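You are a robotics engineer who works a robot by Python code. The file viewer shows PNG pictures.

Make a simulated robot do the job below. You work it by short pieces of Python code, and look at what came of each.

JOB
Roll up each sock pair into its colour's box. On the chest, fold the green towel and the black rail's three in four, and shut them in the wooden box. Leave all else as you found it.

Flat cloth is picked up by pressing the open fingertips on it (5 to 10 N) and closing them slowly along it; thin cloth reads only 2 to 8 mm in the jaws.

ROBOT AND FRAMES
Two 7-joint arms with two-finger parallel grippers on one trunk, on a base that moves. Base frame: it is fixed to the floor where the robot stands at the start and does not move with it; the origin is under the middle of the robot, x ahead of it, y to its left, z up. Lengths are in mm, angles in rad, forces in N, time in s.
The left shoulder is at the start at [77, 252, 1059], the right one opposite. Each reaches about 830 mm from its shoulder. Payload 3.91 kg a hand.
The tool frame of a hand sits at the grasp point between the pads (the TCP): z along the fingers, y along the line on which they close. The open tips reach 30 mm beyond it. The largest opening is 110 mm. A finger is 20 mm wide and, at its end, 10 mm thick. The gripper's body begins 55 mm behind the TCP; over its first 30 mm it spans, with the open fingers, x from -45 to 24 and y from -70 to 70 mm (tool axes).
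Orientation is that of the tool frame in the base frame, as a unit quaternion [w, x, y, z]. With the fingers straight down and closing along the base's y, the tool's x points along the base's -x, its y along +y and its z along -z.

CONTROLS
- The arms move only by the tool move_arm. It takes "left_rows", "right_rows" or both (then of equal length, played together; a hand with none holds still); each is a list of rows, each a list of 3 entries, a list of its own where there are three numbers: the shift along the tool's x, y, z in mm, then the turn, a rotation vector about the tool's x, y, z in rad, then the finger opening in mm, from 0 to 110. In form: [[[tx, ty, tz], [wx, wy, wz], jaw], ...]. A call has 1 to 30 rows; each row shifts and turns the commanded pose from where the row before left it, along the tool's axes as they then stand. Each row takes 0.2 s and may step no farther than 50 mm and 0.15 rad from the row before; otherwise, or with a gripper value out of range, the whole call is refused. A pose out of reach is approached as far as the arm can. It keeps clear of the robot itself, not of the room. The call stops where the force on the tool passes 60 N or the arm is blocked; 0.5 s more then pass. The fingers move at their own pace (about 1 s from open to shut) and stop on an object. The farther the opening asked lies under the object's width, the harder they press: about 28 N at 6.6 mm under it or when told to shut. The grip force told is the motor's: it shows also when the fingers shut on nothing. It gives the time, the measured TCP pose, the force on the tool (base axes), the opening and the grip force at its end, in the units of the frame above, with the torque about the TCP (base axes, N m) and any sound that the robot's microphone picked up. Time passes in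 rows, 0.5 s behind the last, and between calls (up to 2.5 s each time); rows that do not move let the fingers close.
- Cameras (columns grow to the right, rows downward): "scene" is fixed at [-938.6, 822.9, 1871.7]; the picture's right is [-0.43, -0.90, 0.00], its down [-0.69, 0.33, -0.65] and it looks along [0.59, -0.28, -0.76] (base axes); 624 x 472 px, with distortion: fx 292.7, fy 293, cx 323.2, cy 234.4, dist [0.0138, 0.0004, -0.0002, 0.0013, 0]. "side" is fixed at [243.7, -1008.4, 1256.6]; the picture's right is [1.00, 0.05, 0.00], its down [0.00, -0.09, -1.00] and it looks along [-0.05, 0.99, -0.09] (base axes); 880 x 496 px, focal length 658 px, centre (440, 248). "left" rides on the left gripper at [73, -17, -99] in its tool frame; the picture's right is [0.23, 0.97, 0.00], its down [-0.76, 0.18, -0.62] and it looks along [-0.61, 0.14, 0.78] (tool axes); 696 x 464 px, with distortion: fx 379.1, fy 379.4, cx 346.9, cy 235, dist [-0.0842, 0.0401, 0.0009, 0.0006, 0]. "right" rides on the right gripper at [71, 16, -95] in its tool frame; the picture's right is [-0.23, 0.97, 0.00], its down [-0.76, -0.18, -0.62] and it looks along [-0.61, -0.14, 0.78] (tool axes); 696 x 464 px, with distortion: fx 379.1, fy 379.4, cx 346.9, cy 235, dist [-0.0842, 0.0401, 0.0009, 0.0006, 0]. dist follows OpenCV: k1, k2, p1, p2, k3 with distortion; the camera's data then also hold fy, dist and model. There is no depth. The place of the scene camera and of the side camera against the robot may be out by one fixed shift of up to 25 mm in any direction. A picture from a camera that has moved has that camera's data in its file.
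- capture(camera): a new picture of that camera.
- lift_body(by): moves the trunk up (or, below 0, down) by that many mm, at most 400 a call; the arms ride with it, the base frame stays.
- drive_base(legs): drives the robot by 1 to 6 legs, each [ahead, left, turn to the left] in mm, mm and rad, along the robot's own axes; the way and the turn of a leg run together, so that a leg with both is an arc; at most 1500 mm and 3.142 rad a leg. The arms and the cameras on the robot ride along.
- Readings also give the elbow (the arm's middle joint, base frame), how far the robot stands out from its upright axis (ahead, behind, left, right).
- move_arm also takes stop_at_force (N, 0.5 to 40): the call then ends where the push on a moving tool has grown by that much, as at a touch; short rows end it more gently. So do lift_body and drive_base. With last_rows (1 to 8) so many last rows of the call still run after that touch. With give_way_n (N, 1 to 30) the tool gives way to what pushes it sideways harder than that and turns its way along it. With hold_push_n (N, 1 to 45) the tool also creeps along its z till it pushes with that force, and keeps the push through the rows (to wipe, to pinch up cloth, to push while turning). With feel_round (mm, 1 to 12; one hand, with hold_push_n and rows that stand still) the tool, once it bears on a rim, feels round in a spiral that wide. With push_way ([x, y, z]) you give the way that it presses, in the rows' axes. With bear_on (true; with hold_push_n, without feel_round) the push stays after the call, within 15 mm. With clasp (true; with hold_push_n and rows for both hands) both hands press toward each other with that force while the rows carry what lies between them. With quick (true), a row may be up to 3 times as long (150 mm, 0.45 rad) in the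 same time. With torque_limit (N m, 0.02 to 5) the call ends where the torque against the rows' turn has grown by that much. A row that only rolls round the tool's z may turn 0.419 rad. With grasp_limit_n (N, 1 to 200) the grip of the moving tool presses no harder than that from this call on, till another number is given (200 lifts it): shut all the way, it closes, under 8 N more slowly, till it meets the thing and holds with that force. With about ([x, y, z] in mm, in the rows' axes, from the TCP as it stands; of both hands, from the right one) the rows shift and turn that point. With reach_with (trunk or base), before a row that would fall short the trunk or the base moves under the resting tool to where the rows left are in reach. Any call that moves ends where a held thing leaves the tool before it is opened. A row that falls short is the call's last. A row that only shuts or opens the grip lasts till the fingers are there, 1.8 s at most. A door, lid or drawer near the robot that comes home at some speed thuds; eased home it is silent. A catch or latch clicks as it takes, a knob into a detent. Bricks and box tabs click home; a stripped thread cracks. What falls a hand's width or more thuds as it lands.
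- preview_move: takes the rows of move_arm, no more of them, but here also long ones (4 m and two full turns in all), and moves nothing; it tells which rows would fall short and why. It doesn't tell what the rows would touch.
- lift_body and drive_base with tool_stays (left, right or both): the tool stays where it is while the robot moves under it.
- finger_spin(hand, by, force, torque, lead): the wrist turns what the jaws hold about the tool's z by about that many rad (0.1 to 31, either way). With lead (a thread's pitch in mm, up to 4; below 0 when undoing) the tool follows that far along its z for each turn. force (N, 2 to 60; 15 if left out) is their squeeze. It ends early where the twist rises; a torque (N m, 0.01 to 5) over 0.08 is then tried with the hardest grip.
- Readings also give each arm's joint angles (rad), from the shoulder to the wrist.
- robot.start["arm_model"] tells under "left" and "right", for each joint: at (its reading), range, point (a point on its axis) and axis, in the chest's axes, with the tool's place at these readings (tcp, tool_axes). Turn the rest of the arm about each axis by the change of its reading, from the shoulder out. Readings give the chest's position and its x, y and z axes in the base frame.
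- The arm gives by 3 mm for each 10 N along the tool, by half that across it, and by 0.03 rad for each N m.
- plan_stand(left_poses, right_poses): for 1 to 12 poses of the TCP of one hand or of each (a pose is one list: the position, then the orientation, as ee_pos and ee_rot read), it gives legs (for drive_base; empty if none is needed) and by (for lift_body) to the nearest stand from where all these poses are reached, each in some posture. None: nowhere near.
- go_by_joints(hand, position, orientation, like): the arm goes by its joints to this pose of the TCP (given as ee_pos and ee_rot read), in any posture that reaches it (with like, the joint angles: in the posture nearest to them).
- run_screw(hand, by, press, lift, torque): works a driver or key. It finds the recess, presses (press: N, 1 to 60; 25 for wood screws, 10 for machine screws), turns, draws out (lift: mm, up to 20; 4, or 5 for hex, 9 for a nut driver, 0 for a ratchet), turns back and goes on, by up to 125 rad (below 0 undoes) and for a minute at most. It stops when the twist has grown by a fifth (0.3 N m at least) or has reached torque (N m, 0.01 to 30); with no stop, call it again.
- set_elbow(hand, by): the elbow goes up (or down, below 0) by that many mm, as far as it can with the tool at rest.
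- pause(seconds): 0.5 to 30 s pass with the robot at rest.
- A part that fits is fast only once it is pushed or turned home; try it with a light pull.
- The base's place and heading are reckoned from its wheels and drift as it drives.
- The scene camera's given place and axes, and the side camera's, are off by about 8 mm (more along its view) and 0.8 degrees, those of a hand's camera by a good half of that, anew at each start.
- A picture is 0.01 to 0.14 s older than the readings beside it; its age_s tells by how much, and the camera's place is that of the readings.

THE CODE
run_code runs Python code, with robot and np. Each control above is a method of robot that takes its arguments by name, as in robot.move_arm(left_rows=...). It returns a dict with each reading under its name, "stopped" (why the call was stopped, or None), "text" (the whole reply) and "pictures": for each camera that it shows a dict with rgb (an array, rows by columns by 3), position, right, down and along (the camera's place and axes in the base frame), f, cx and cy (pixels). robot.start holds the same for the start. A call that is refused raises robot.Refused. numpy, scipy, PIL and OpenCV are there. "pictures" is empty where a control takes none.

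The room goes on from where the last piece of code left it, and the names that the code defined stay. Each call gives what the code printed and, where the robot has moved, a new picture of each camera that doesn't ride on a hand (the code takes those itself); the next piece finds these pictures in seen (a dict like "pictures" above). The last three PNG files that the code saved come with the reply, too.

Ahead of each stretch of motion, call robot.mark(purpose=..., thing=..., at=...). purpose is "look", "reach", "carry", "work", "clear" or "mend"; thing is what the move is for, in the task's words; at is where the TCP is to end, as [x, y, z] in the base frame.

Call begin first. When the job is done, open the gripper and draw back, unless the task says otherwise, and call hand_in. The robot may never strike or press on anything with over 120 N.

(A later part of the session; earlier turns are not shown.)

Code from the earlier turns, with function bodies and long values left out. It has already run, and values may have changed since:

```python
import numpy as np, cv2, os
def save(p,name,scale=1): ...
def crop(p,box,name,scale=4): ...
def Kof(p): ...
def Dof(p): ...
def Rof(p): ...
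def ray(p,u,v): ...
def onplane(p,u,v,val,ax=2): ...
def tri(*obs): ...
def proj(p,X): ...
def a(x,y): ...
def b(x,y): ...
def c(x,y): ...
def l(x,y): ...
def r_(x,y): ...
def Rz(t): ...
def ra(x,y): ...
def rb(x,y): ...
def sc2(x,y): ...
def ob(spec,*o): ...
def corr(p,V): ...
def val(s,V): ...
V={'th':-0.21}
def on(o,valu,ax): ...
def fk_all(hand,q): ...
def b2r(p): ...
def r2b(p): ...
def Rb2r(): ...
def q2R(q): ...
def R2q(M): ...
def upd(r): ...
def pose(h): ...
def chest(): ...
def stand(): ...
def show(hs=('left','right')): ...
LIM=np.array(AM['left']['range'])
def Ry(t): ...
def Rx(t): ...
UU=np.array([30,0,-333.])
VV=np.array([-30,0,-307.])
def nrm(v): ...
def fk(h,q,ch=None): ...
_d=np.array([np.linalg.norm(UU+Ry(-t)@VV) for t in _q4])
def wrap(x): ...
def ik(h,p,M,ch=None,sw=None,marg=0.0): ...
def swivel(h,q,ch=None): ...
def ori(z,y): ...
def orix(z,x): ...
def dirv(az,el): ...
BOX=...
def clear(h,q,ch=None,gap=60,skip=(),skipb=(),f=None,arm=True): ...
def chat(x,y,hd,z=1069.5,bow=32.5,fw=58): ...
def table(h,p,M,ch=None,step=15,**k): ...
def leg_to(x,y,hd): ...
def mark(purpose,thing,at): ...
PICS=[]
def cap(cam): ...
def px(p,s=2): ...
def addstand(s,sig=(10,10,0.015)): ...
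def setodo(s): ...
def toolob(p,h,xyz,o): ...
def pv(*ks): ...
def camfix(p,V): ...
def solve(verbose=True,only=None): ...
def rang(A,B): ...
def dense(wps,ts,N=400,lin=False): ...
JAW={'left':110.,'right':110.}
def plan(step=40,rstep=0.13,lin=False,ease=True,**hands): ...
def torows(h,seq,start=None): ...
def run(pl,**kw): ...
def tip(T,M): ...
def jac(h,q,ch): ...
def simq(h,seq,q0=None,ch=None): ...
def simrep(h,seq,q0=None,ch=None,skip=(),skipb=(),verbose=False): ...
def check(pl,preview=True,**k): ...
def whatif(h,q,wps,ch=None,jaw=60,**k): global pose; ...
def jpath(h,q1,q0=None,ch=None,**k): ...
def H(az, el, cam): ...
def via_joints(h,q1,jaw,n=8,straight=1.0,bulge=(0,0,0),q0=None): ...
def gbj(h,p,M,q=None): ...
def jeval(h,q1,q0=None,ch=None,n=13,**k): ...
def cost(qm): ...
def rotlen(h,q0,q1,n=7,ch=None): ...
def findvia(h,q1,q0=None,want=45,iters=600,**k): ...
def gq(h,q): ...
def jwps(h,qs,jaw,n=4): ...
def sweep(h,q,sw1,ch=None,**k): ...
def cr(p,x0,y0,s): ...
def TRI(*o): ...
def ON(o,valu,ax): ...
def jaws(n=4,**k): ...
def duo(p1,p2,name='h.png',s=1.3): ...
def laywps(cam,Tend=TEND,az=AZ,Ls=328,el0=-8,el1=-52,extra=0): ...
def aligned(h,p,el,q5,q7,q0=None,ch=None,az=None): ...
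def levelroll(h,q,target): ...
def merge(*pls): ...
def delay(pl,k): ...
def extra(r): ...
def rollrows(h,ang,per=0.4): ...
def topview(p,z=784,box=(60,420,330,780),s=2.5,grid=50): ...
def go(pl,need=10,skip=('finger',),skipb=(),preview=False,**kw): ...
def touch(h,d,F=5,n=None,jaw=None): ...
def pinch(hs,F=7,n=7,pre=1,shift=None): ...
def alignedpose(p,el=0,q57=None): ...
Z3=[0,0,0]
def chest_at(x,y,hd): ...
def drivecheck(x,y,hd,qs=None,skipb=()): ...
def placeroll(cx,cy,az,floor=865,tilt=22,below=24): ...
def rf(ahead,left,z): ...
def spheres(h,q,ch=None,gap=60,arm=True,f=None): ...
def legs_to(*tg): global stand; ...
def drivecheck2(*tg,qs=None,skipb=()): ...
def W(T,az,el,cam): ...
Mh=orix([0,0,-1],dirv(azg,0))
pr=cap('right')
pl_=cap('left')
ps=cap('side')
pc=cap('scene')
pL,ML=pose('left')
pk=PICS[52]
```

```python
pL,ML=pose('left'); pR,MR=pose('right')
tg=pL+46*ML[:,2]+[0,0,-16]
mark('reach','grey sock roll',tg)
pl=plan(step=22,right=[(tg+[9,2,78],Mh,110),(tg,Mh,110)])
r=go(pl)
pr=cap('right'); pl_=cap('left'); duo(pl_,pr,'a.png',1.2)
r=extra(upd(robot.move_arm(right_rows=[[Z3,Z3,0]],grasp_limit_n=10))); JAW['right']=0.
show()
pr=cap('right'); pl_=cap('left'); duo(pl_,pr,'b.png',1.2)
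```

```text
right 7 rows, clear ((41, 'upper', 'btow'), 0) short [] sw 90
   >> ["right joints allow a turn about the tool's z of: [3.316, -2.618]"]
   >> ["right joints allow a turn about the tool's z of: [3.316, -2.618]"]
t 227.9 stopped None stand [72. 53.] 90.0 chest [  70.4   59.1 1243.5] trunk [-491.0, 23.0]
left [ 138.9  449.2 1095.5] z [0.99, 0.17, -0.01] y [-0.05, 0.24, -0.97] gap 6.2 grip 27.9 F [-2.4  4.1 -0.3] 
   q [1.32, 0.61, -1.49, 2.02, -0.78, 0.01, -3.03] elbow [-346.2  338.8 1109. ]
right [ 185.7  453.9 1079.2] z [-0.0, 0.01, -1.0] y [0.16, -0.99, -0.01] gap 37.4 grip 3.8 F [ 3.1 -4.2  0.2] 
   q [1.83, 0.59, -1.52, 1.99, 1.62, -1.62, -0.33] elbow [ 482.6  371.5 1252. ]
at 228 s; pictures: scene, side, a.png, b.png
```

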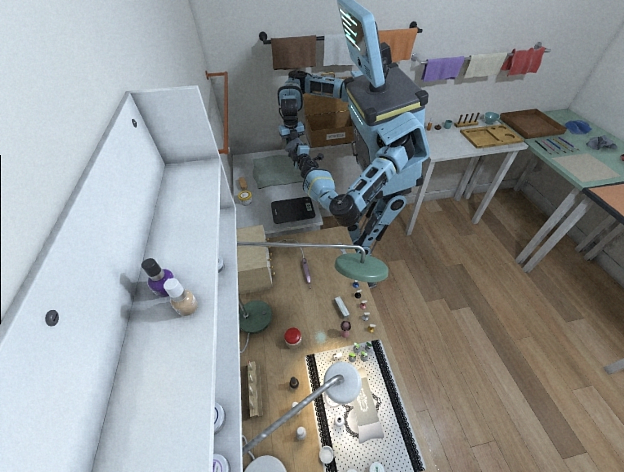

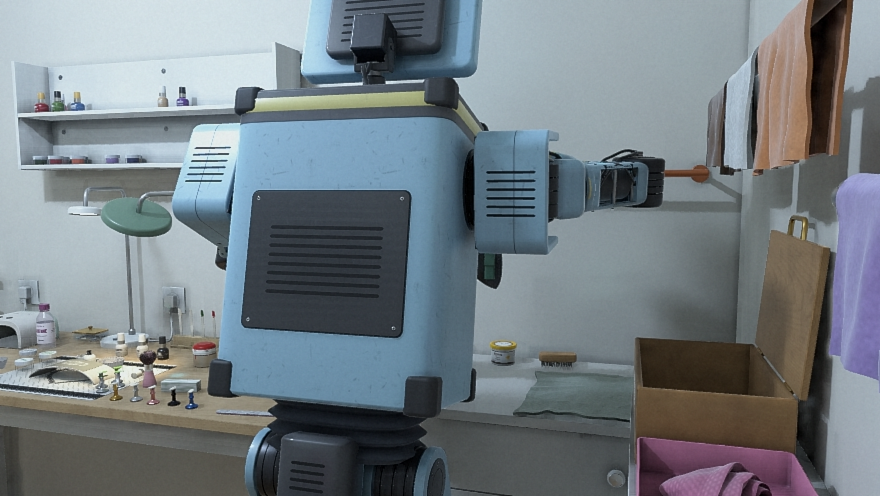

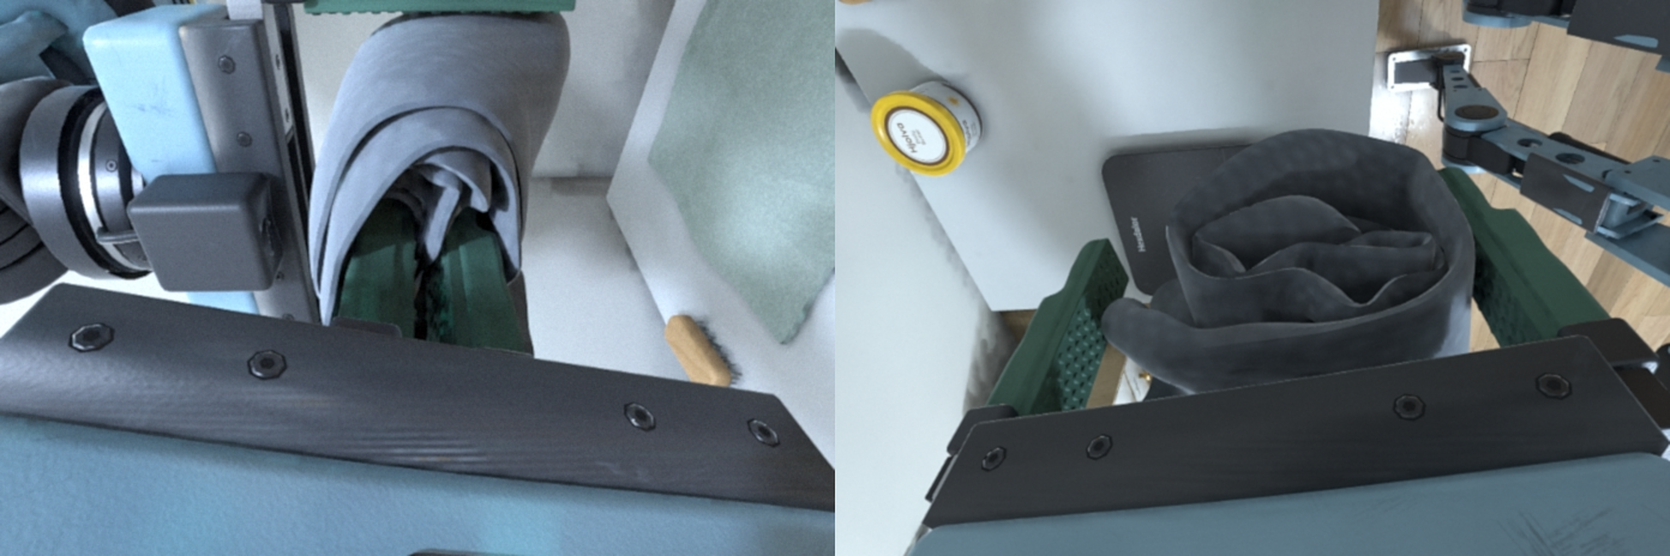

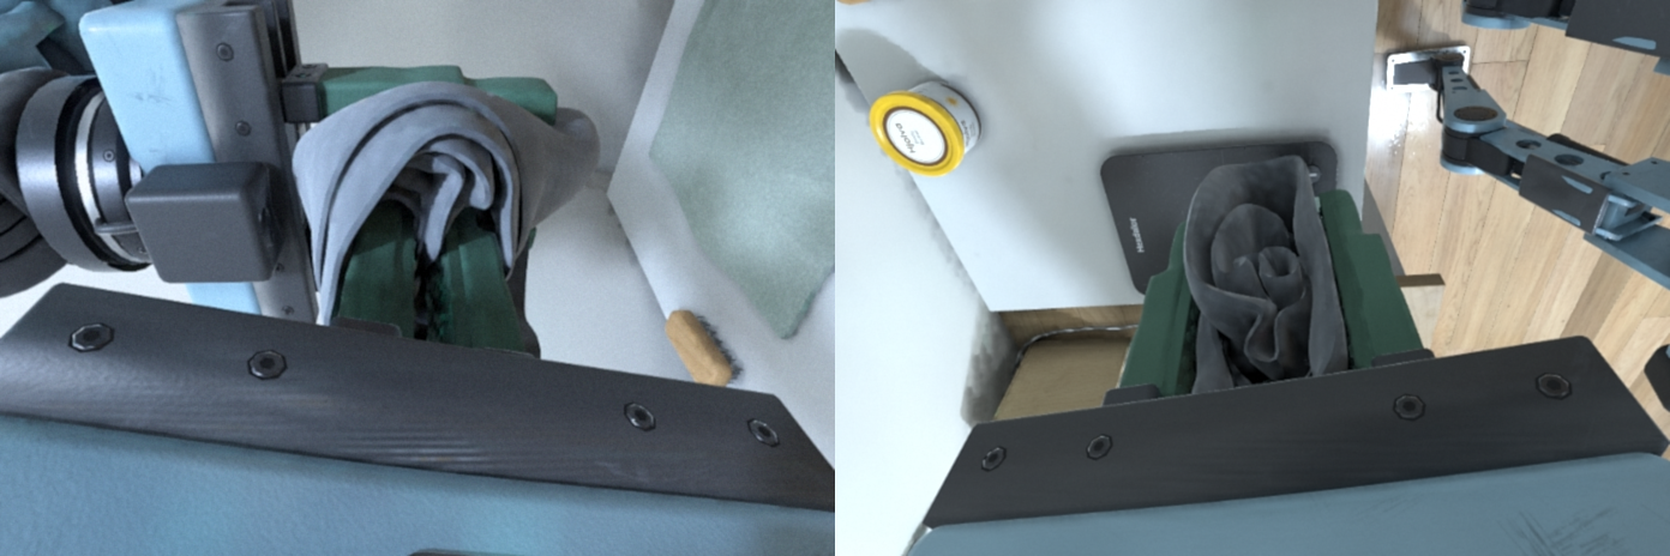

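```python
mark('clear','grey sock roll',pose('left')[0]-80*pose('left')[1][:,2])
r=extra(upd(robot.move_arm(left_rows=[[Z3,Z3,14]]))); JAW['left']=14.
show()
pr=cap('right'); pl_=cap('left'); duo(pl_,pr,'b.png',1.2)
```

```text
>> ["left joints allow a turn about the tool's z of: [0.524, -6.283]"]
t 229.6 stopped None stand [72. 53.] 90.0 chest [  70.4   59.1 1243.5] trunk [-492.0, 23.0]
left [ 137.9  450.2 1095.5] z [0.99, 0.17, -0.0] y [-0.04, 0.24, -0.97] gap 12.1 grip 1.7 F [-2.3  1.6 -0.4] 
   q [1.32, 0.61, -1.48, 2.02, -0.78, 0.0, -3.03] elbow [-347.2  338.6 1108.8]
right [ 186.2  454.7 1079.6] z [-0.0, 0.0, -1.0] y [0.16, -0.99, -0.0] gap 25.7 grip 6.5 F [ 3.1 -1.9  0.5] 
   q [1.83, 0.59, -1.52, 1.99, 1.63, -1.62, -0.34] elbow [ 483.8  370.9 1251.9]
at 230 s; pictures: scene, side, b.png
```

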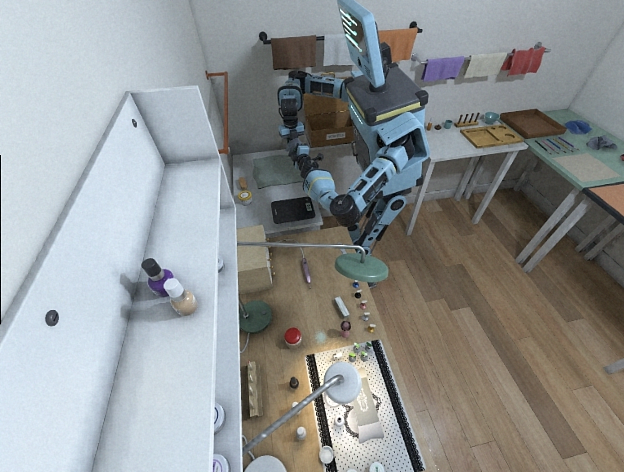

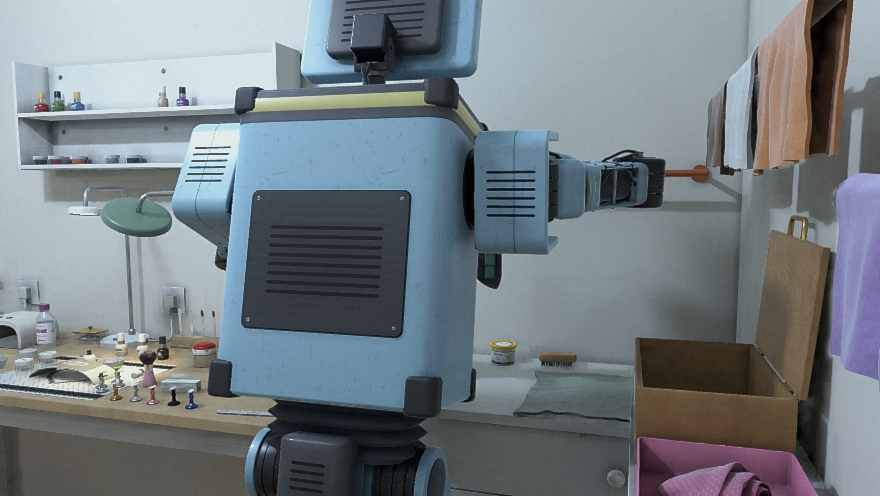

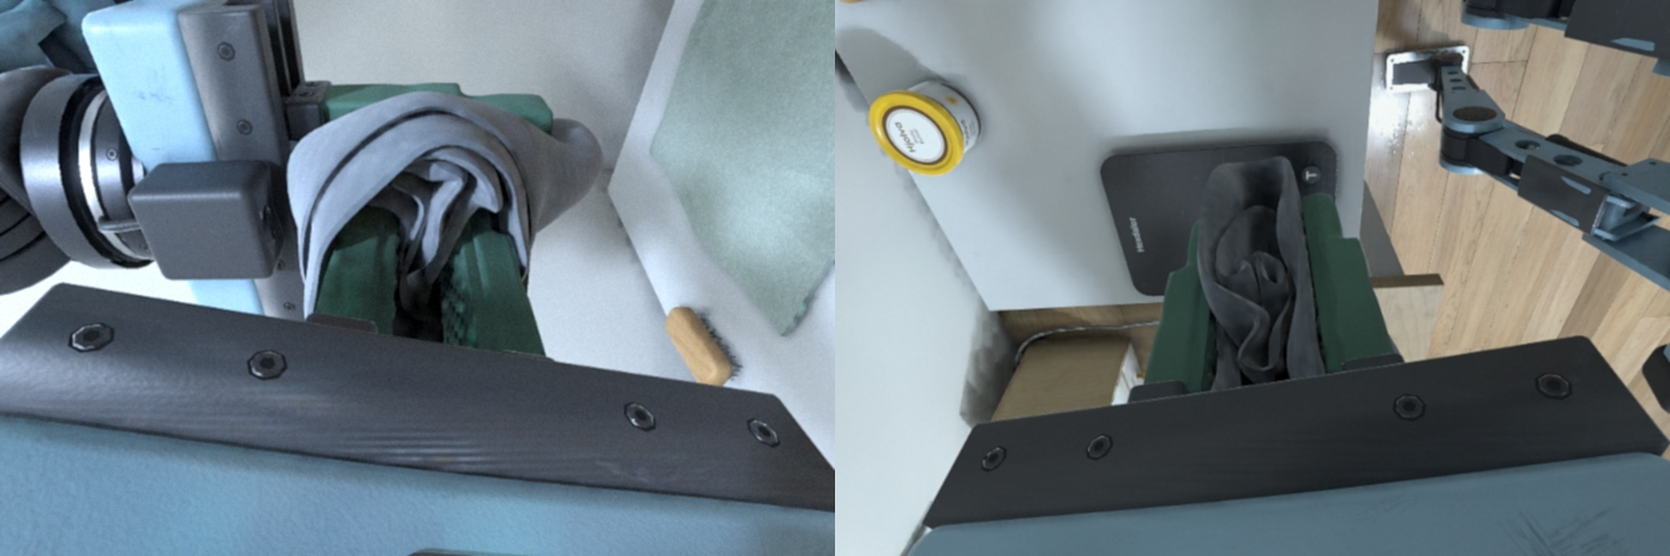

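```python
r=extra(upd(robot.move_arm(left_rows=[[[0,0,-d],Z3,14] for d in (3,5,7,9,10,10)])))
show()
pr=cap('right'); pl_=cap('left'); duo(pl_,pr,'b.png',1.2)
```

```text
>> ["left joints allow a turn about the tool's z of: [0.349, -6.283]"]
t 234.7 stopped None stand [72. 53.] 90.0 chest [  70.6   58.7 1243.8] trunk [-492.0, 23.0]
left [  96.8  440.  1095.3] z [0.99, 0.16, -0.01] y [-0.05, 0.24, -0.97] gap 12.5 grip 0.2 F [ 0.5  0.3 -0.7] 
   q [1.18, 0.72, -1.34, 2.1, -1.04, 0.12, -2.82] elbow [-380.4  302.7 1091.9]
right [ 185.2  454.6 1080.3] z [-0.0, 0.01, -1.0] y [0.16, -0.99, -0.01] gap 14.0 grip 7.1 F [ 0.6 -0.5  0.6] 
   q [1.83, 0.59, -1.52, 1.98, 1.62, -1.62, -0.33] elbow [ 482.6  371.6 1252. ]
at 235 s; pictures: scene, side, b.png
```

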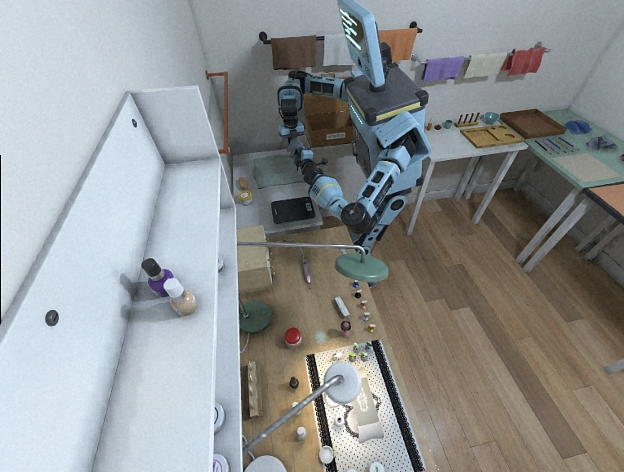

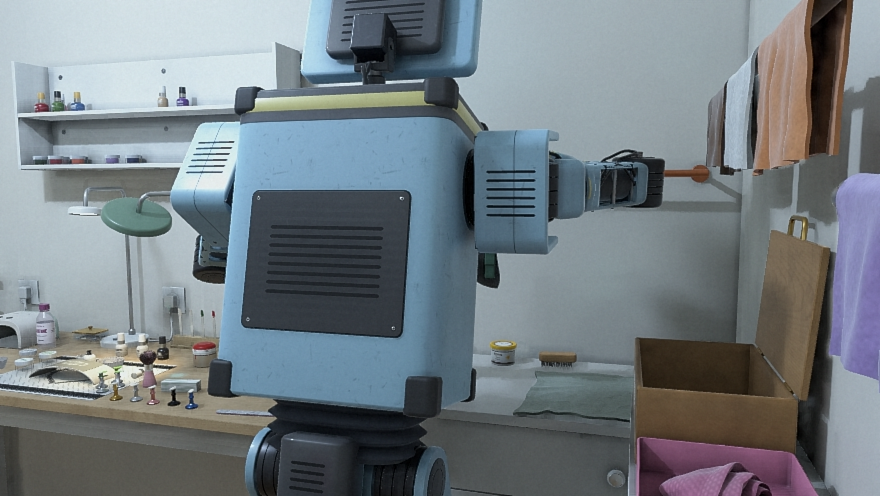

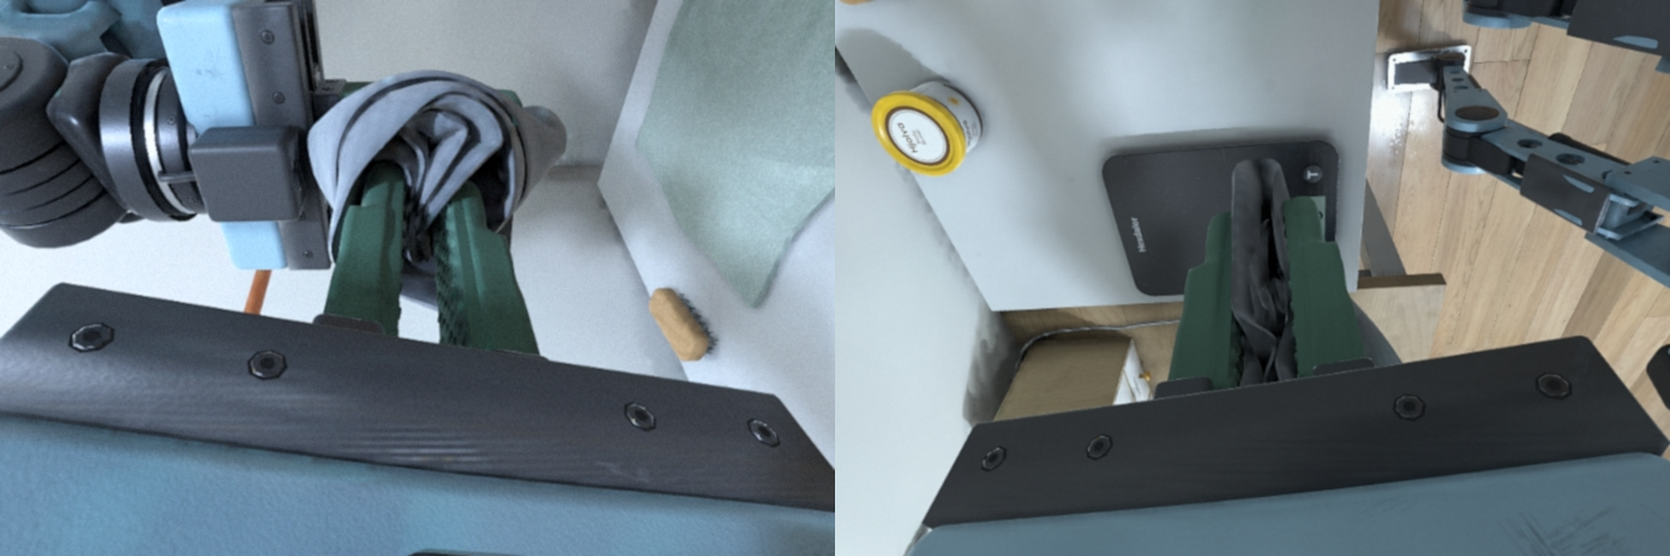

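```python
print(r['text'])
print('----'); print(robot.start['text'][:3000])
print(LIM, UU, VV)
print({k:round(v,1) for k,v in V.items() if k[:2] in('t1','t2','t3','t4','ch','bx','by','bz','px','py','gy','pz','sh')})
```

```text
time: 234.7
left_ee_pos: [186.5, 413.8, 1095.3]
left_ee_rot: [0.544, -0.422, 0.57, -0.448]
left_wrist_force: [0.6, 0.2, -0.7]
left_ft_torque: [0.0, -0.07, -0.01]
left_finger_gap: 12.5
left_grip_force: 0.2
left_joint angles: [1.182, 0.724, -1.337, 2.098, -1.044, 0.124, -2.819]
left_elbow: [-309.0, 381.0, 1091.9]
right_ee_pos: [276.0, 409.3, 1080.3]
right_ee_rot: [-0.003, 1.0, -0.029, 0.0]
right_wrist_force: [0.5, -0.6, 0.6]
right_ft_torque: [0.04, 0.12, 0.0]
right_finger_gap: 14.0
right_grip_force: 7.1
right_joint angles: [1.829, 0.588, -1.52, 1.984, 1.625, -1.621, -0.33]
right_elbow: [548.9, 265.0, 1252.0]
left joints allow a turn about the tool's z of: [0.349, -6.283]
trunk travel left (down, up): [-492.0, 23.0]
robot x, y, heading: [80.2, 40.7, 1.356]
stands out: [460.0, 280.0, 520.0, 480.0]
chest position: [79.9, 46.8, 1243.8]
chest axes: [[0.2072, 0.9538, -0.2176], [-0.9772, 0.2123, 0.0001], [0.0463, 0.2126, 0.976]]
----
time: 0.0
left_ee_pos: [513.1, 248.6, 1234.0]
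left_ee_rot: [0.005, 0.003, 1.0, -0.003]
left_wrist_force: [0.0, 0.0, 0.0]
left_ft_torque: [0.0, 0.0, 0.0]
left_finger_gap: 110.0
left_grip_force: 0.1
left_joint angles: [2.965, 0.541, -1.813, 1.168, -0.984, 2.012, -2.473]
left_elbow: [286.1, 398.9, 1275.0]
right_ee_pos: [410.2, -127.7, 1248.0]
right_ee_rot: [0.004, 0.001, 1.0, 0.001]
right_wrist_force: [0.0, 0.0, 0.0]
right_ft_torque: [0.0, 0.0, 0.0]
right_finger_gap: 110.0
right_grip_force: 0.1
right_joint angles: [2.962, 0.452, -1.527, 1.452, -0.833, 2.005, -1.951]
right_elbow: [289.2, -370.1, 1289.1]
trunk travel left (down, up): [-321.0, 193.0]
robot x, y, heading: [2.1, -0.7, 0.003]
stands out: [570.0, 310.0, 480.0, 440.0]
chest position: [60.5, -0.2, 1069.5]
chest axes: [[0.8437, 0.0, -0.5368], [0.0, 1.0, 0.0], [0.5368, 0.0, 0.8437]]
[[-1.2  3. ]
 [-0.4  2.6]
 [-2.6  2.6]
 [ 0.   2.5]
 [-2.9  2.9]
 [-2.   2. ]
 [-3.   3. ]] [  30.    0. -333.] [ -30.    0. -307.]
{'t1x': np.float64(253.5), 't1y': np.float64(366.5), 'chz': np.float64(784.4), 't2x': np.float64(255.5), 't2y': np.float64(672.2), 't3x': np.float64(557.8), 't3y': np.float64(379.5), 't4x': np.float64(558.7), 't4y': np.float64(681.3), 'chx1': np.float64(635.7), 'chy0': np.float64(364.7), 'chx0': np.float64(-76.9), 'chy1': np.float64(808.6), 'bx0': np.float64(487.9), 'by1': np.float64(313.0), 'bz1': np.float64(970.1), 'by0': np.float64(7.0), 'bx1': np.float64(686.4), 'shz': np.float64(863.4), 'px0': np.float64(491.8), 'py1': np.float64(-16.3), 'pz1': np.float64(907.9), 'px1': np.float64(682.0), 'py0': np.float64(-198.1), 'gy1': np.float64(-210.9), 'gy0': np.float64(-395.7), 'shx0': np.float64(480.4), 'shy1': np.float64(322.0), 'shy0': np.float64(-397.7), 'chbx': np.float64(651.7), 'chby': np.float64(396.6)}
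at 235 s; pictures: none, as the robot has not moved
```

```python
p_=PICS[95]; sx,sy,st=stand()
def rel(P): return np.round(np.r_[(Rz(-st)@[P[0]-sx,P[1]-sy,0])[:2],P[2]])
p_=[p for p in PICS if p['cam']=='right' and abs(p['S']['time']-217.9)<0.5][0]
f_=px(p_)
for uv in ((900,115),(900,165),(1020,100),(1022,150),(912,15),(995,15)): print(uv,rel(ON(f_(*uv),15,2)))
for z in (300,400,500): print(z,rel(ON(f_(975,250),z,2)),rel(ON(f_(1000,40),z,2)))
for t in sorted(set((round(p['S']['time']),tuple(p['S']['chest position']),tuple(p['S']['robot x, y, heading']),tuple(p['S']['chest axes'][0]),tuple(p['S']['trunk travel left (down, up)'])) for p in PICS if 'S' in p))[:12]: print(t)
print(_d[0],_d[-1])
```

```text
(900, 115) [118.  74.  15.]
(900, 165) [111. 153.  15.]
(1020, 100) [-71.  61.  15.]
(1022, 150) [-88. 140.  15.]
(912, 15) [111. -68.  15.]
(995, 15) [-13. -62.  15.]
300 [ 64. 186. 300.] [ 71. -76. 300.]
400 [ 98. 142. 400.] [105. -93. 400.]
500 [133.  99. 500.] [ 138. -111.  500.]
(4, (82.0, 62.2, 1069.2), (67.1, 1.1, 1.366), (0.1711, 0.8263, -0.5366), (-321.0, 193.0))
(7, (71.0, 7.8, 1241.2), (67.2, 1.2, 1.366), (0.1973, 0.9536, -0.2274), (-491.0, 23.0))
(13, (70.9, 6.1, 1243.0), (67.2, 1.1, 1.366), (0.1976, 0.9553, -0.2199), (-491.0, 23.0))
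(22, (70.6, 6.2, 1242.7), (67.2, 1.1, 1.366), (0.1976, 0.955, -0.2211), (-491.0, 23.0))
(24, (70.8, 6.4, 1242.7), (67.2, 1.1, 1.366), (0.1976, 0.955, -0.2212), (-491.0, 23.0))
(35, (70.7, 6.2, 1242.8), (67.2, 1.1, 1.366), (0.1976, 0.9551, -0.221), (-491.0, 23.0))
(39, (70.7, 6.4, 1242.4), (67.2, 1.1, 1.366), (0.1975, 0.9546, -0.223), (-491.0, 23.0))
(50, (70.5, 6.1, 1242.9), (67.2, 1.2, 1.366), (0.1976, 0.9551, -0.2206), (-491.0, 23.0))
(55, (70.7, 5.8, 1243.0), (67.2, 1.1, 1.366), (0.1976, 0.9553, -0.2199), (-491.0, 23.0))
(59, (70.7, 6.0, 1242.8), (67.2, 1.1, 1.366), (0.1976, 0.9551, -0.2209), (-491.0, 23.0))
(65, (71.0, 6.3, 1242.5), (67.2, 1.1, 1.366), (0.1975, 0.9548, -0.2221), (-491.0, 23.0))
(67, (70.7, 5.9, 1242.9), (67.2, 1.1, 1.366), (0.1976, 0.9552, -0.2202), (-491.0, 23.0))
642.8103327299849 254.05710224078925
at 235 s; pictures: none, as the robot has not moved
```

```python
BOX['prail']=[600,730,-1500,-430,1030,1260]
def bodyclear(x,y,hd):
    """clearance of legs, thorax and shoulders"""
    Z=Rz(np.radians(hd)); best=(1e9,)
    pts=[('leg',[a_,b_,z_],40) for a_ in(-200,0,150) for b_ in(-150,0,150) for z_ in(400,680,850) if not(a_==150 and z_>700)]+[('hip',[80,b_,z_],40) for b_ in(-130,0,130) for z_ in (780,850)]
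    pts+=[('thorax',[a_,b_,z_],30) for a_ in(-200,100) for b_ in(-155,0,155) for z_ in(970,1150,1330)]+[('shoulder',[26,b_,z_],75) for b_ in(-265,265) for z_ in(1200,1260)]
    C=np.array([np.array([x,y,0])+Z@np.array(p,float) for _,p,_ in pts]); rr=np.array([p[2] for p in pts])
    for n,bx in BOX.items():
        lo=np.array(bx[0::2]);hi=np.array(bx[1::2]); d=np.linalg.norm(np.maximum(0,np.maximum(lo-C,C-hi)),axis=1)-rr; i=d.argmin()
        if d[i]<best[0]: best=(round(d[i]),pts[i][0],n)
    return best
def posescore(h,p,M,ch,sws=np.arange(-20,141,10),skipb=(),marg=0.12):
    out={}
    for t,q in ik(h,p,M,ch,sw=sws,marg=marg):
        if q[3]<0.45: continue
        c=clear(h,q,ch,skip=('finger','body','cam'),skipb=skipb)[0]
        if c>out.get(t,(-999,))[0]: out[t]=(c,q)
    return out
def seqscore(h,ps,ch,**k):
    sc=[posescore(h,p,M,ch,**k) for p,M in ps]
    cur={t:(v[0],[t]) for t,v in sc[0].items()}
    for s in sc[1:]:
        nx={}
        for t,v in s.items():
            c=[(min(cur[u][0],v[0]),cur[u][1]+[t]) for u in cur if abs(u-t)<=20]
            if c: nx[t]=max(c)
        cur=nx
    return max(cur.values()) if cur else (-999,[])
def Dn(az): return orix([0,0,-1],dirv(az,0))   # fingers down, camera toward az
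import time; t0=time.time()
var={'far-near':{'left':[(279,640,812),(278,520,950),(277,385,825)],'right':[(531,648,812),(531,520,950),(531,398,825)],'ax':0},
     'right-left':{'right':[(521,405,812),(400,400,950),(268,393,825)],'left':[(521,657,812),(400,653,950),(270,649,825)],'ax':90}}
res=[]
for x in (100,150,200,250):
  for y in (60,100,140):
    for hd in (30,45,60,75,90):
        bc=bodyclear(x,y,hd)
        if bc[0]<15: continue
        ch=chest_at(x,y,hd)
        for n,v in var.items():
            sc={}
            for h in('right','left'):
                sc[h]=max((seqscore(h,[(np.array(p,float),Dn(az)) for p in v[h]],ch),az) for az in(v['ax'],v['ax']+180))
                if sc[h][0][0]<0: break
            if len(sc)==2 and sc['left'][0][0]>0: res.append((min(sc['left'][0][0],sc['right'][0][0]),n,x,y,hd,bc,sc))
for r_ in sorted(res,key=lambda t:-t[0])[:20]: print(r_)
print(time.time()-t0)
```

```text
1.8875839710235596
at 235 s; pictures: none, as the robot has not moved
```

```python
for x,y,hd in ((150,140,60),(200,140,60),(200,140,75),(250,140,75),(200,140,45),(150,100,45),(250,140,90)):
    ch=chest_at(x,y,hd); print((x,y,hd),bodyclear(x,y,hd))
    for n,v in var.items():
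        for h in('right','left'):
            for az in(v['ax'],v['ax']+180):
                s=[posescore(h,np.array(p,float),Dn(az),ch) for p in v[h]]
                print('   ',n,h,az,[max([(c[0],t) for t,c in x_.items()]) if x_ else None for x_ in s])
```

```text
(150, 140, 60) (-40, 'leg', 'knobs')
    far-near right 0 [None, (26, 50), (-16, 60)]
    far-near right 180 [None, (26, 50), (-16, 60)]
    far-near left 0 [(109, 90), (147, 60), (135, 90)]
    far-near left 180 [(109, 90), (147, 60), (135, 90)]
    right-left right 90 [(-19, 70), (5, 60), (77, 130)]
    right-left right 270 [(-19, 70), (5, 60), (77, 130)]
    right-left left 90 [None, (84, 70), (111, 90)]
    right-left left 270 [None, (84, 70), (111, 90)]
(200, 140, 60) (-40, 'leg', 'knobs')
    far-near right 0 [None, (-30, 60), (-28, 50)]
    far-near right 180 [None, (-30, 60), (-28, 50)]
    far-near left 0 [(109, 90), (144, 60), (135, 80)]
    far-near left 180 [(109, 90), (144, 60), (135, 80)]
    right-left right 90 [(-38, 50), (-21, 60), (64, 100)]
    right-left right 270 [(-38, 50), (-21, 60), (64, 100)]
    right-left left 90 [None, (84, 70), (111, 90)]
    right-left left 270 [None, (84, 70), (111, 90)]
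(200, 140, 75) (-24, 'leg', 'knobs')
    far-near right 0 [(43, 110), (-50, 110), (-39, 40)]
    far-near right 180 [(43, 110), (-50, 110), (-39, 40)]
    far-near left 0 [(109, 130), (170, 70), (135, 130)]
    far-near left 180 [(109, 130), (170, 70), (135, 130)]
    right-left right 90 [(-45, 50), (-43, 100), (80, 130)]
    right-left right 270 [(-45, 50), (-43, 100), (80, 130)]
    right-left left 90 [None, (84, 110), (111, 130)]
    right-left left 270 [None, (84, 110), (111, 130)]
(250, 140, 75) (-24, 'leg', 'knobs')
    far-near right 0 [(25, 110), (-59, 120), (-63, 40)]
    far-near right 180 [(25, 110), (-59, 120), (-63, 40)]
    far-near left 0 [(109, 120), (174, 70), (135, 100)]
    far-near left 180 [(109, 120), (174, 70), (135, 100)]
    right-left right 90 [(-56, 30), (-30, 100), (44, 120)]
    right-left right 270 [(-56, 30), (-30, 100), (44, 120)]
    right-left left 90 [None, (84, 90), (111, 110)]
    right-left left 270 [None, (84, 90), (111, 110)]
(200, 140, 45) (-40, 'leg', 'knobs')
    far-near right 0 [None, (54, 40), (-13, 60)]
    far-near right 180 [None, (54, 40), (-13, 60)]
    far-near left 0 [(109, 80), (126, 70), (135, 80)]
    far-near left 180 [(109, 80), (126, 70), (135, 80)]
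    right-left right 90 [(-15, 70), (15, 60), (64, 90)]
    right-left right 270 [(-15, 70), (15, 60), (64, 90)]
    right-left left 90 [(118, 130), (84, 60), (111, 80)]
    right-left left 270 [(118, 130), (84, 60), (111, 80)]
(150, 100, 45) (-12, 'leg', 'knobs')
    far-near right 0 [None, (87, 50), (16, 110)]
    far-near right 180 [None, (87, 50), (16, 110)]
    far-near left 0 [(109, 90), (142, 60), (135, 80)]
    far-near left 180 [(109, 90), (142, 60), (135, 80)]
    right-left right 90 [(24, 110), (60, 60), (88, 100)]
    right-left right 270 [(24, 110), (60, 60), (88, 100)]
    right-left left 90 [None, (84, 70), (111, 90)]
    right-left left 270 [None, (84, 70), (111, 90)]
(250, 140, 90) (10, 'leg', 'knobs')
    far-near right 0 [(-7, 120), (-58, 130), (-66, 120)]
    far-near right 180 [(-7, 120), (-58, 130), (-66, 120)]
    far-near left 0 [(109, 130), (182, 70), (135, 130)]
    far-near left 180 [(109, 130), (182, 70), (135, 130)]
    right-left right 90 [(-55, 30), None, (42, 130)]
    right-left right 270 [(-55, 30), None, (42, 130)]
    right-left left 90 [None, None, (111, 130)]
    right-left left 270 [None, None, (111, 130)]
at 235 s; pictures: none, as the robot has not moved
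```

```python
BOX.pop('knobs',None); BOX['knobL']=[78,122,343,400,150,705]; BOX['knobR']=[434,478,343,400,150,705]; BOX['chest']=[-81,636,365,806,750,780]; BOX['chestB']=[-60,620,388,806,0,750]
def bodyclear(x,y,hd):
    Z=Rz(np.radians(hd)); best=(1e9,)
    pts=[('leg',[a_,b_,z_],40) for a_ in(-200,0,105) for b_ in(-128,0,128) for z_ in(400,680,850) if not(a_==105 and z_>700)]+[('hip',[60,b_,z_],40) for b_ in(-125,0,125) for z_ in (780,850)]
    pts+=[('thorax',[a_,b_,z_],30) for a_ in(-200,100) for b_ in(-155,0,155) for z_ in(970,1150,1330)]+[('shoulder',[26,b_,z_],75) for b_ in(-265,265) for z_ in(1200,1260)]
    C=np.array([np.array([x,y,0])+Z@np.array(p,float) for _,p,_ in pts]); rr=np.array([p[2] for p in pts])
    for n,bx in BOX.items():
        lo=np.array(bx[0::2]);hi=np.array(bx[1::2]); d=np.linalg.norm(np.maximum(0,np.maximum(lo-C,C-hi)),axis=1)-rr; i=d.argmin()
        if d[i]<best[0]: best=(round(d[i]),pts[i][0],n)
    return best
def Ln(az,el,cam=1):
    """fingers toward az/el, jaws closing horizontally across az; camera on the upper/front side (+1) or lower/back (-1)"""
    z=dirv(az,el); return orix(z,cam*dirv(az,el+90))
def TP(p,M): return (tip(p,M),M)
def variants(h,cam):
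    yn,yf=(420,635)
    y=yn if h=='right' else yf
    return {'RL':[TP((538,y+8,786),Ln(0,-55,cam)),TP((400,y,930),Ln(0,-55,cam)),TP((275,y,800),Ln(0,-50,cam))],
            'LR':[TP((272,y,786),Ln(0,-65,cam)),TP((175,y,800),Ln(0,-60,cam)),TP((300,y,930),Ln(0,-70,cam)),TP((430,y,800),Ln(0,-85,cam))],
            'LR0':[TP((272,y,786),Ln(0,-60,cam)),TP((400,y,930),Ln(0,-60,cam)),TP((540,y,800),Ln(0,-60,cam))]}
res=[]
for x in (50,100,150,200):
  for y in (80,110,140):
    for hd in (30,40,50,60,70):
        bc=bodyclear(x,y,hd)
        if bc[0]<15: continue
        ch=chest_at(x,y,hd)
        for n in ('RL','LR','LR0'):
            sc={h:max((seqscore(h,variants(h,cam)[n],ch),cam) for cam in(1,-1)) for h in('right','left')}
            res.append((min(sc['left'][0][0],sc['right'][0][0]),n,x,y,hd,bc,sc))
for n in ('RL','LR','LR0'):
    for r_ in sorted([t for t in res if t[1]==n],key=lambda t:-t[0])[:8]: print(r_)
```

```text
(-999, 'RL', 50, 80, 30, (60, 'leg', 'knobL'), {'right': ((-999, []), 1), 'left': ((70, [100, 80, 100]), 1)})
(-999, 'RL', 50, 80, 40, (62, 'leg', 'knobL'), {'right': ((-999, []), 1), 'left': ((-999, []), 1)})
(-999, 'RL', 50, 80, 50, (76, 'leg', 'knobL'), {'right': ((24, [120, 100, 80]), 1), 'left': ((-999, []), 1)})
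(-999, 'RL', 50, 80, 60, (77, 'hip', 'ntab'), {'right': ((32, [130, 130, 110]), 1), 'left': ((-999, []), 1)})
(-999, 'RL', 50, 80, 70, (60, 'leg', 'ntab'), {'right': ((36, [130, 130, 130]), 1), 'left': ((-999, []), 1)})
(-999, 'RL', 50, 110, 30, (30, 'leg', 'knobL'), {'right': ((-999, []), 1), 'left': ((70, [100, 80, 100]), 1)})
(-999, 'RL', 50, 110, 40, (34, 'leg', 'knobL'), {'right': ((-999, []), 1), 'left': ((-999, []), 1)})
(-999, 'RL', 50, 110, 50, (51, 'leg', 'knobL'), {'right': ((33, [130, 110, 90]), 1), 'left': ((-999, []), 1)})
(-999, 'LR', 50, 80, 30, (60, 'leg', 'knobL'), {'right': ((-999, []), 1), 'left': ((77, [100, 100, 80, 100]), 1)})
(-999, 'LR', 50, 80, 40, (62, 'leg', 'knobL'), {'right': ((-999, []), 1), 'left': ((-999, []), 1)})
(-999, 'LR', 50, 80, 50, (76, 'leg', 'knobL'), {'right': ((-999, []), 1), 'left': ((-999, []), 1)})
(-999, 'LR', 50, 80, 60, (77, 'hip', 'ntab'), {'right': ((45, [100, 80, 100, 110]), 1), 'left': ((-999, []), 1)})
(-999, 'LR', 50, 80, 70, (60, 'leg', 'ntab'), {'right': ((37, [130, 110, 120, 100]), 1), 'left': ((-999, []), 1)})
(-999, 'LR', 50, 110, 30, (30, 'leg', 'knobL'), {'right': ((-999, []), 1), 'left': ((77, [90, 90, 70, 90]), 1)})
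(-999, 'LR', 50, 110, 40, (34, 'leg', 'knobL'), {'right': ((-999, []), 1), 'left': ((77, [100, 90, 70, 90]), 1)})
(-999, 'LR', 50, 110, 50, (51, 'leg', 'knobL'), {'right': ((-999, []), 1), 'left': ((-999, []), 1)})
(-999, 'LR0', 50, 80, 30, (60, 'leg', 'knobL'), {'right': ((-999, []), 1), 'left': ((72, [100, 80, 100]), 1)})
(-999, 'LR0', 50, 80, 40, (62, 'leg', 'knobL'), {'right': ((-999, []), 1), 'left': ((-999, []), 1)})
(-999, 'LR0', 50, 80, 50, (76, 'leg', 'knobL'), {'right': ((39, [100, 120, 130]), 1), 'left': ((-999, []), 1)})
(-999, 'LR0', 50, 80, 60, (77, 'hip', 'ntab'), {'right': ((42, [120, 140, 130]), 1), 'left': ((-999, []), 1)})
(-999, 'LR0', 50, 80, 70, (60, 'leg', 'ntab'), {'right': ((23, [130, 130, 110]), 1), 'left': ((-999, []), 1)})
(-999, 'LR0', 50, 110, 30, (30, 'leg', 'knobL'), {'right': ((-999, []), 1), 'left': ((72, [100, 80, 100]), 1)})
(-999, 'LR0', 50, 110, 40, (34, 'leg', 'knobL'), {'right': ((25, [70, 90, 110]), 1), 'left': ((-999, []), 1)})
(-999, 'LR0', 50, 110, 50, (51, 'leg', 'knobL'), {'right': ((41, [110, 130, 130]), 1), 'left': ((-999, []), 1)})
at 235 s; pictures: none, as the robot has not moved
```

```python
def chest_h(x,y,hd,z=1243):
    t=(1243-z)/(1243-1069.5); ah=6+t*54.5; pit=np.radians(12.7+t*19.8); Z=Rz(np.radians(hd))
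    return (np.array([x,y,z])+Z@[ah,0,0], Z@Ry(pit))
print(chest_h(72,53,90)[1],chest()[1])
for x,y,hd,z in ((150,130,45,1243),(150,130,60,1243),(200,130,45,1243),(150,110,50,1170),(200,110,50,1170)):
    ch=chest_h(x,y,hd,z); print((x,y,hd,z),bodyclear(x,y,hd))
    for n in ('RL','LR','LR0'):
        for h in('right','left'):
            for cam in(1,-1):
                s=[posescore(h,p,M,ch) for p,M in variants(h,cam)[n]]
                print('   ',n,h,cam,[(max([(c[0],t) for t,c in x_.items()]),min(x_),max(x_)) if x_ else None for x_ in s])
```

```text
[[ 0.  -1.   0. ]
 [ 1.   0.   0.2]
 [-0.2  0.   1. ]] [[-0.  -1.   0. ]
 [ 1.  -0.   0.2]
 [-0.2  0.   1. ]]
(150, 130, 45, 1243) (10, 'leg', 'knobL')
    RL right 1 [((31, 130), 0, 130), ((56, 120), 100, 120), None]
    RL right -1 [((31, 130), 0, 130), ((56, 120), 100, 120), None]
    RL left 1 [((96, 130), -20, 130), ((119, 60), -20, 120), ((70, 110), -20, 120)]
    RL left -1 [((96, 130), -20, 130), ((119, 60), -20, 120), ((70, 110), -20, 120)]
    LR right 1 [None, None, ((102, 80), 80, 100), ((36, 100), 20, 130)]
    LR right -1 [None, None, ((102, 80), 80, 100), ((36, 100), 20, 130)]
    LR left 1 [((77, 100), -20, 120), ((86, 110), -10, 120), ((97, 70), 30, 130), ((139, 70), -20, 130)]
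    LR left -1 [((77, 100), -20, 120), ((86, 110), -10, 120), ((97, 70), 30, 130), ((139, 70), -20, 130)]
    LR0 right 1 [None, ((50, 90), 90, 120), ((22, 120), 0, 130)]
    LR0 right -1 [None, ((50, 90), 90, 120), ((22, 120), 0, 130)]
    LR0 left 1 [((72, 100), -20, 120), ((110, 60), -10, 120), ((118, 100), -20, 130)]
    LR0 left -1 [((72, 100), -20, 120), ((110, 60), -10, 120), ((118, 100), -20, 130)]
(150, 130, 60, 1243) (18, 'leg', 'knobL')
    RL right 1 [((28, -10), -10, 120), ((87, 140), 100, 140), None]
    RL right -1 [((28, -10), -10, 120), ((87, 140), 100, 140), None]
    RL left 1 [None, ((119, 70), -10, 130), ((70, 120), -20, 130)]
    RL left -1 [None, ((119, 70), -10, 130), ((70, 120), -20, 130)]
    LR right 1 [((107, 100), 70, 100), None, ((93, 130), 90, 130), ((5, 110), 40, 130)]
    LR right -1 [((107, 100), 70, 100), None, ((93, 130), 90, 130), ((5, 110), 40, 130)]
    LR left 1 [((77, 110), -20, 130), ((86, 110), -20, 120), ((97, 70), 30, 130), ((139, 130), 10, 130)]
    LR left -1 [((77, 110), -20, 130), ((86, 110), -20, 120), ((97, 70), 30, 130), ((139, 130), 10, 130)]
    LR0 right 1 [((77, 90), 80, 90), ((73, 140), 100, 140), ((15, -10), -10, 130)]
    LR0 right -1 [((77, 90), 80, 90), ((73, 140), 100, 140), ((15, -10), -10, 130)]
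    LR0 left 1 [((72, 120), -20, 130), ((110, 70), -10, 130), None]
    LR0 left -1 [((72, 120), -20, 130), ((110, 70), -10, 130), None]
(200, 130, 45, 1243) (38, 'leg', 'knobL')
    RL right 1 [((29, 130), 0, 130), None, None]
    RL right -1 [((29, 130), 0, 130), None, None]
    RL left 1 [((96, 100), -20, 130), ((119, 70), 0, 130), ((70, 110), -20, 120)]
    RL left -1 [((96, 100), -20, 130), ((119, 70), 0, 130), ((70, 110), -20, 120)]
    LR right 1 [None, None, None, ((17, 100), 30, 130)]
    LR right -1 [None, None, None, ((17, 100), 30, 130)]
    LR left 1 [((77, 100), -20, 120), ((86, 110), 0, 140), ((97, 70), 40, 140), ((139, 70), -20, 130)]
    LR left -1 [((77, 100), -20, 120), ((86, 110), 0, 140), ((97, 70), 40, 140), ((139, 70), -20, 130)]
    LR0 right 1 [None, ((40, 90), 90, 100), ((23, 110), 0, 130)]
    LR0 right -1 [None, ((40, 90), 90, 100), ((23, 110), 0, 130)]
    LR0 left 1 [((72, 110), -20, 120), ((110, 70), 10, 130), ((118, 90), -20, 130)]
    LR0 left -1 [((72, 110), -20, 120), ((110, 70), 10, 130), ((118, 90), -20, 130)]
(150, 110, 50, 1170) (30, 'leg', 'knobL')
    RL right 1 [((27, 130), 0, 130), ((57, 130), 110, 130), None]
    RL right -1 [((27, 130), 0, 130), ((57, 130), 110, 130), None]
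    RL left 1 [((96, 130), -10, 130), ((119, 70), 10, 120), ((70, 110), -20, 140)]
    RL left -1 [((96, 130), -10, 130), ((119, 70), 10, 120), ((70, 110), -20, 140)]
    LR right 1 [None, None, ((88, 90), 90, 120), ((13, 110), 60, 140)]
    LR right -1 [None, None, ((88, 90), 90, 120), ((13, 110), 60, 140)]
    LR left 1 [((77, 110), 0, 130), ((86, 120), 20, 140), ((97, 70), 50, 130), ((139, 80), 10, 130)]
    LR left -1 [((77, 110), 0, 130), ((86, 120), 20, 140), ((97, 70), 50, 130), ((139, 80), 10, 130)]
    LR0 right 1 [None, ((73, 140), 100, 140), ((23, 120), 80, 130)]
    LR0 right -1 [None, ((73, 140), 100, 140), ((23, 120), 80, 130)]
    LR0 left 1 [((72, 110), -10, 140), ((110, 70), 20, 120), ((118, 110), -10, 130)]
    LR0 left -1 [((72, 110), -10, 140), ((110, 70), 20, 120), ((118, 110), -10, 130)]
(200, 110, 50, 1170) (45, 'leg', 'knobL')
    RL right 1 [((21, 130), 90, 130), ((23, 110), 110, 110), None]
    RL right -1 [((21, 130), 90, 130), ((23, 110), 110, 110), None]
    RL left 1 [((96, 110), -10, 130), ((119, 70), 20, 130), ((70, 120), 0, 140)]
    RL left -1 [((96, 110), -10, 130), ((119, 70), 20, 130), ((70, 120), 0, 140)]
    LR right 1 [None, None, None, ((4, 120), 60, 140)]
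    LR right -1 [None, None, None, ((4, 120), 60, 140)]
    LR left 1 [((77, 110), 10, 140), ((86, 120), 20, 140), ((97, 80), 50, 130), ((139, 70), 30, 130)]
    LR left -1 [((77, 110), 10, 140), ((86, 120), 20, 140), ((97, 80), 50, 130), ((139, 70), 30, 130)]
    LR0 right 1 [None, ((30, 100), 100, 120), ((1, 120), 80, 140)]
    LR0 right -1 [None, ((30, 100), 100, 120), ((1, 120), 80, 140)]
    LR0 left 1 [((72, 110), 10, 140), ((110, 70), 30, 120), ((118, 100), -10, 130)]
    LR0 left -1 [((72, 110), 10, 140), ((110, 70), 30, 120), ((118, 100), -10, 130)]
at 235 s; pictures: none, as the robot has not moved
```

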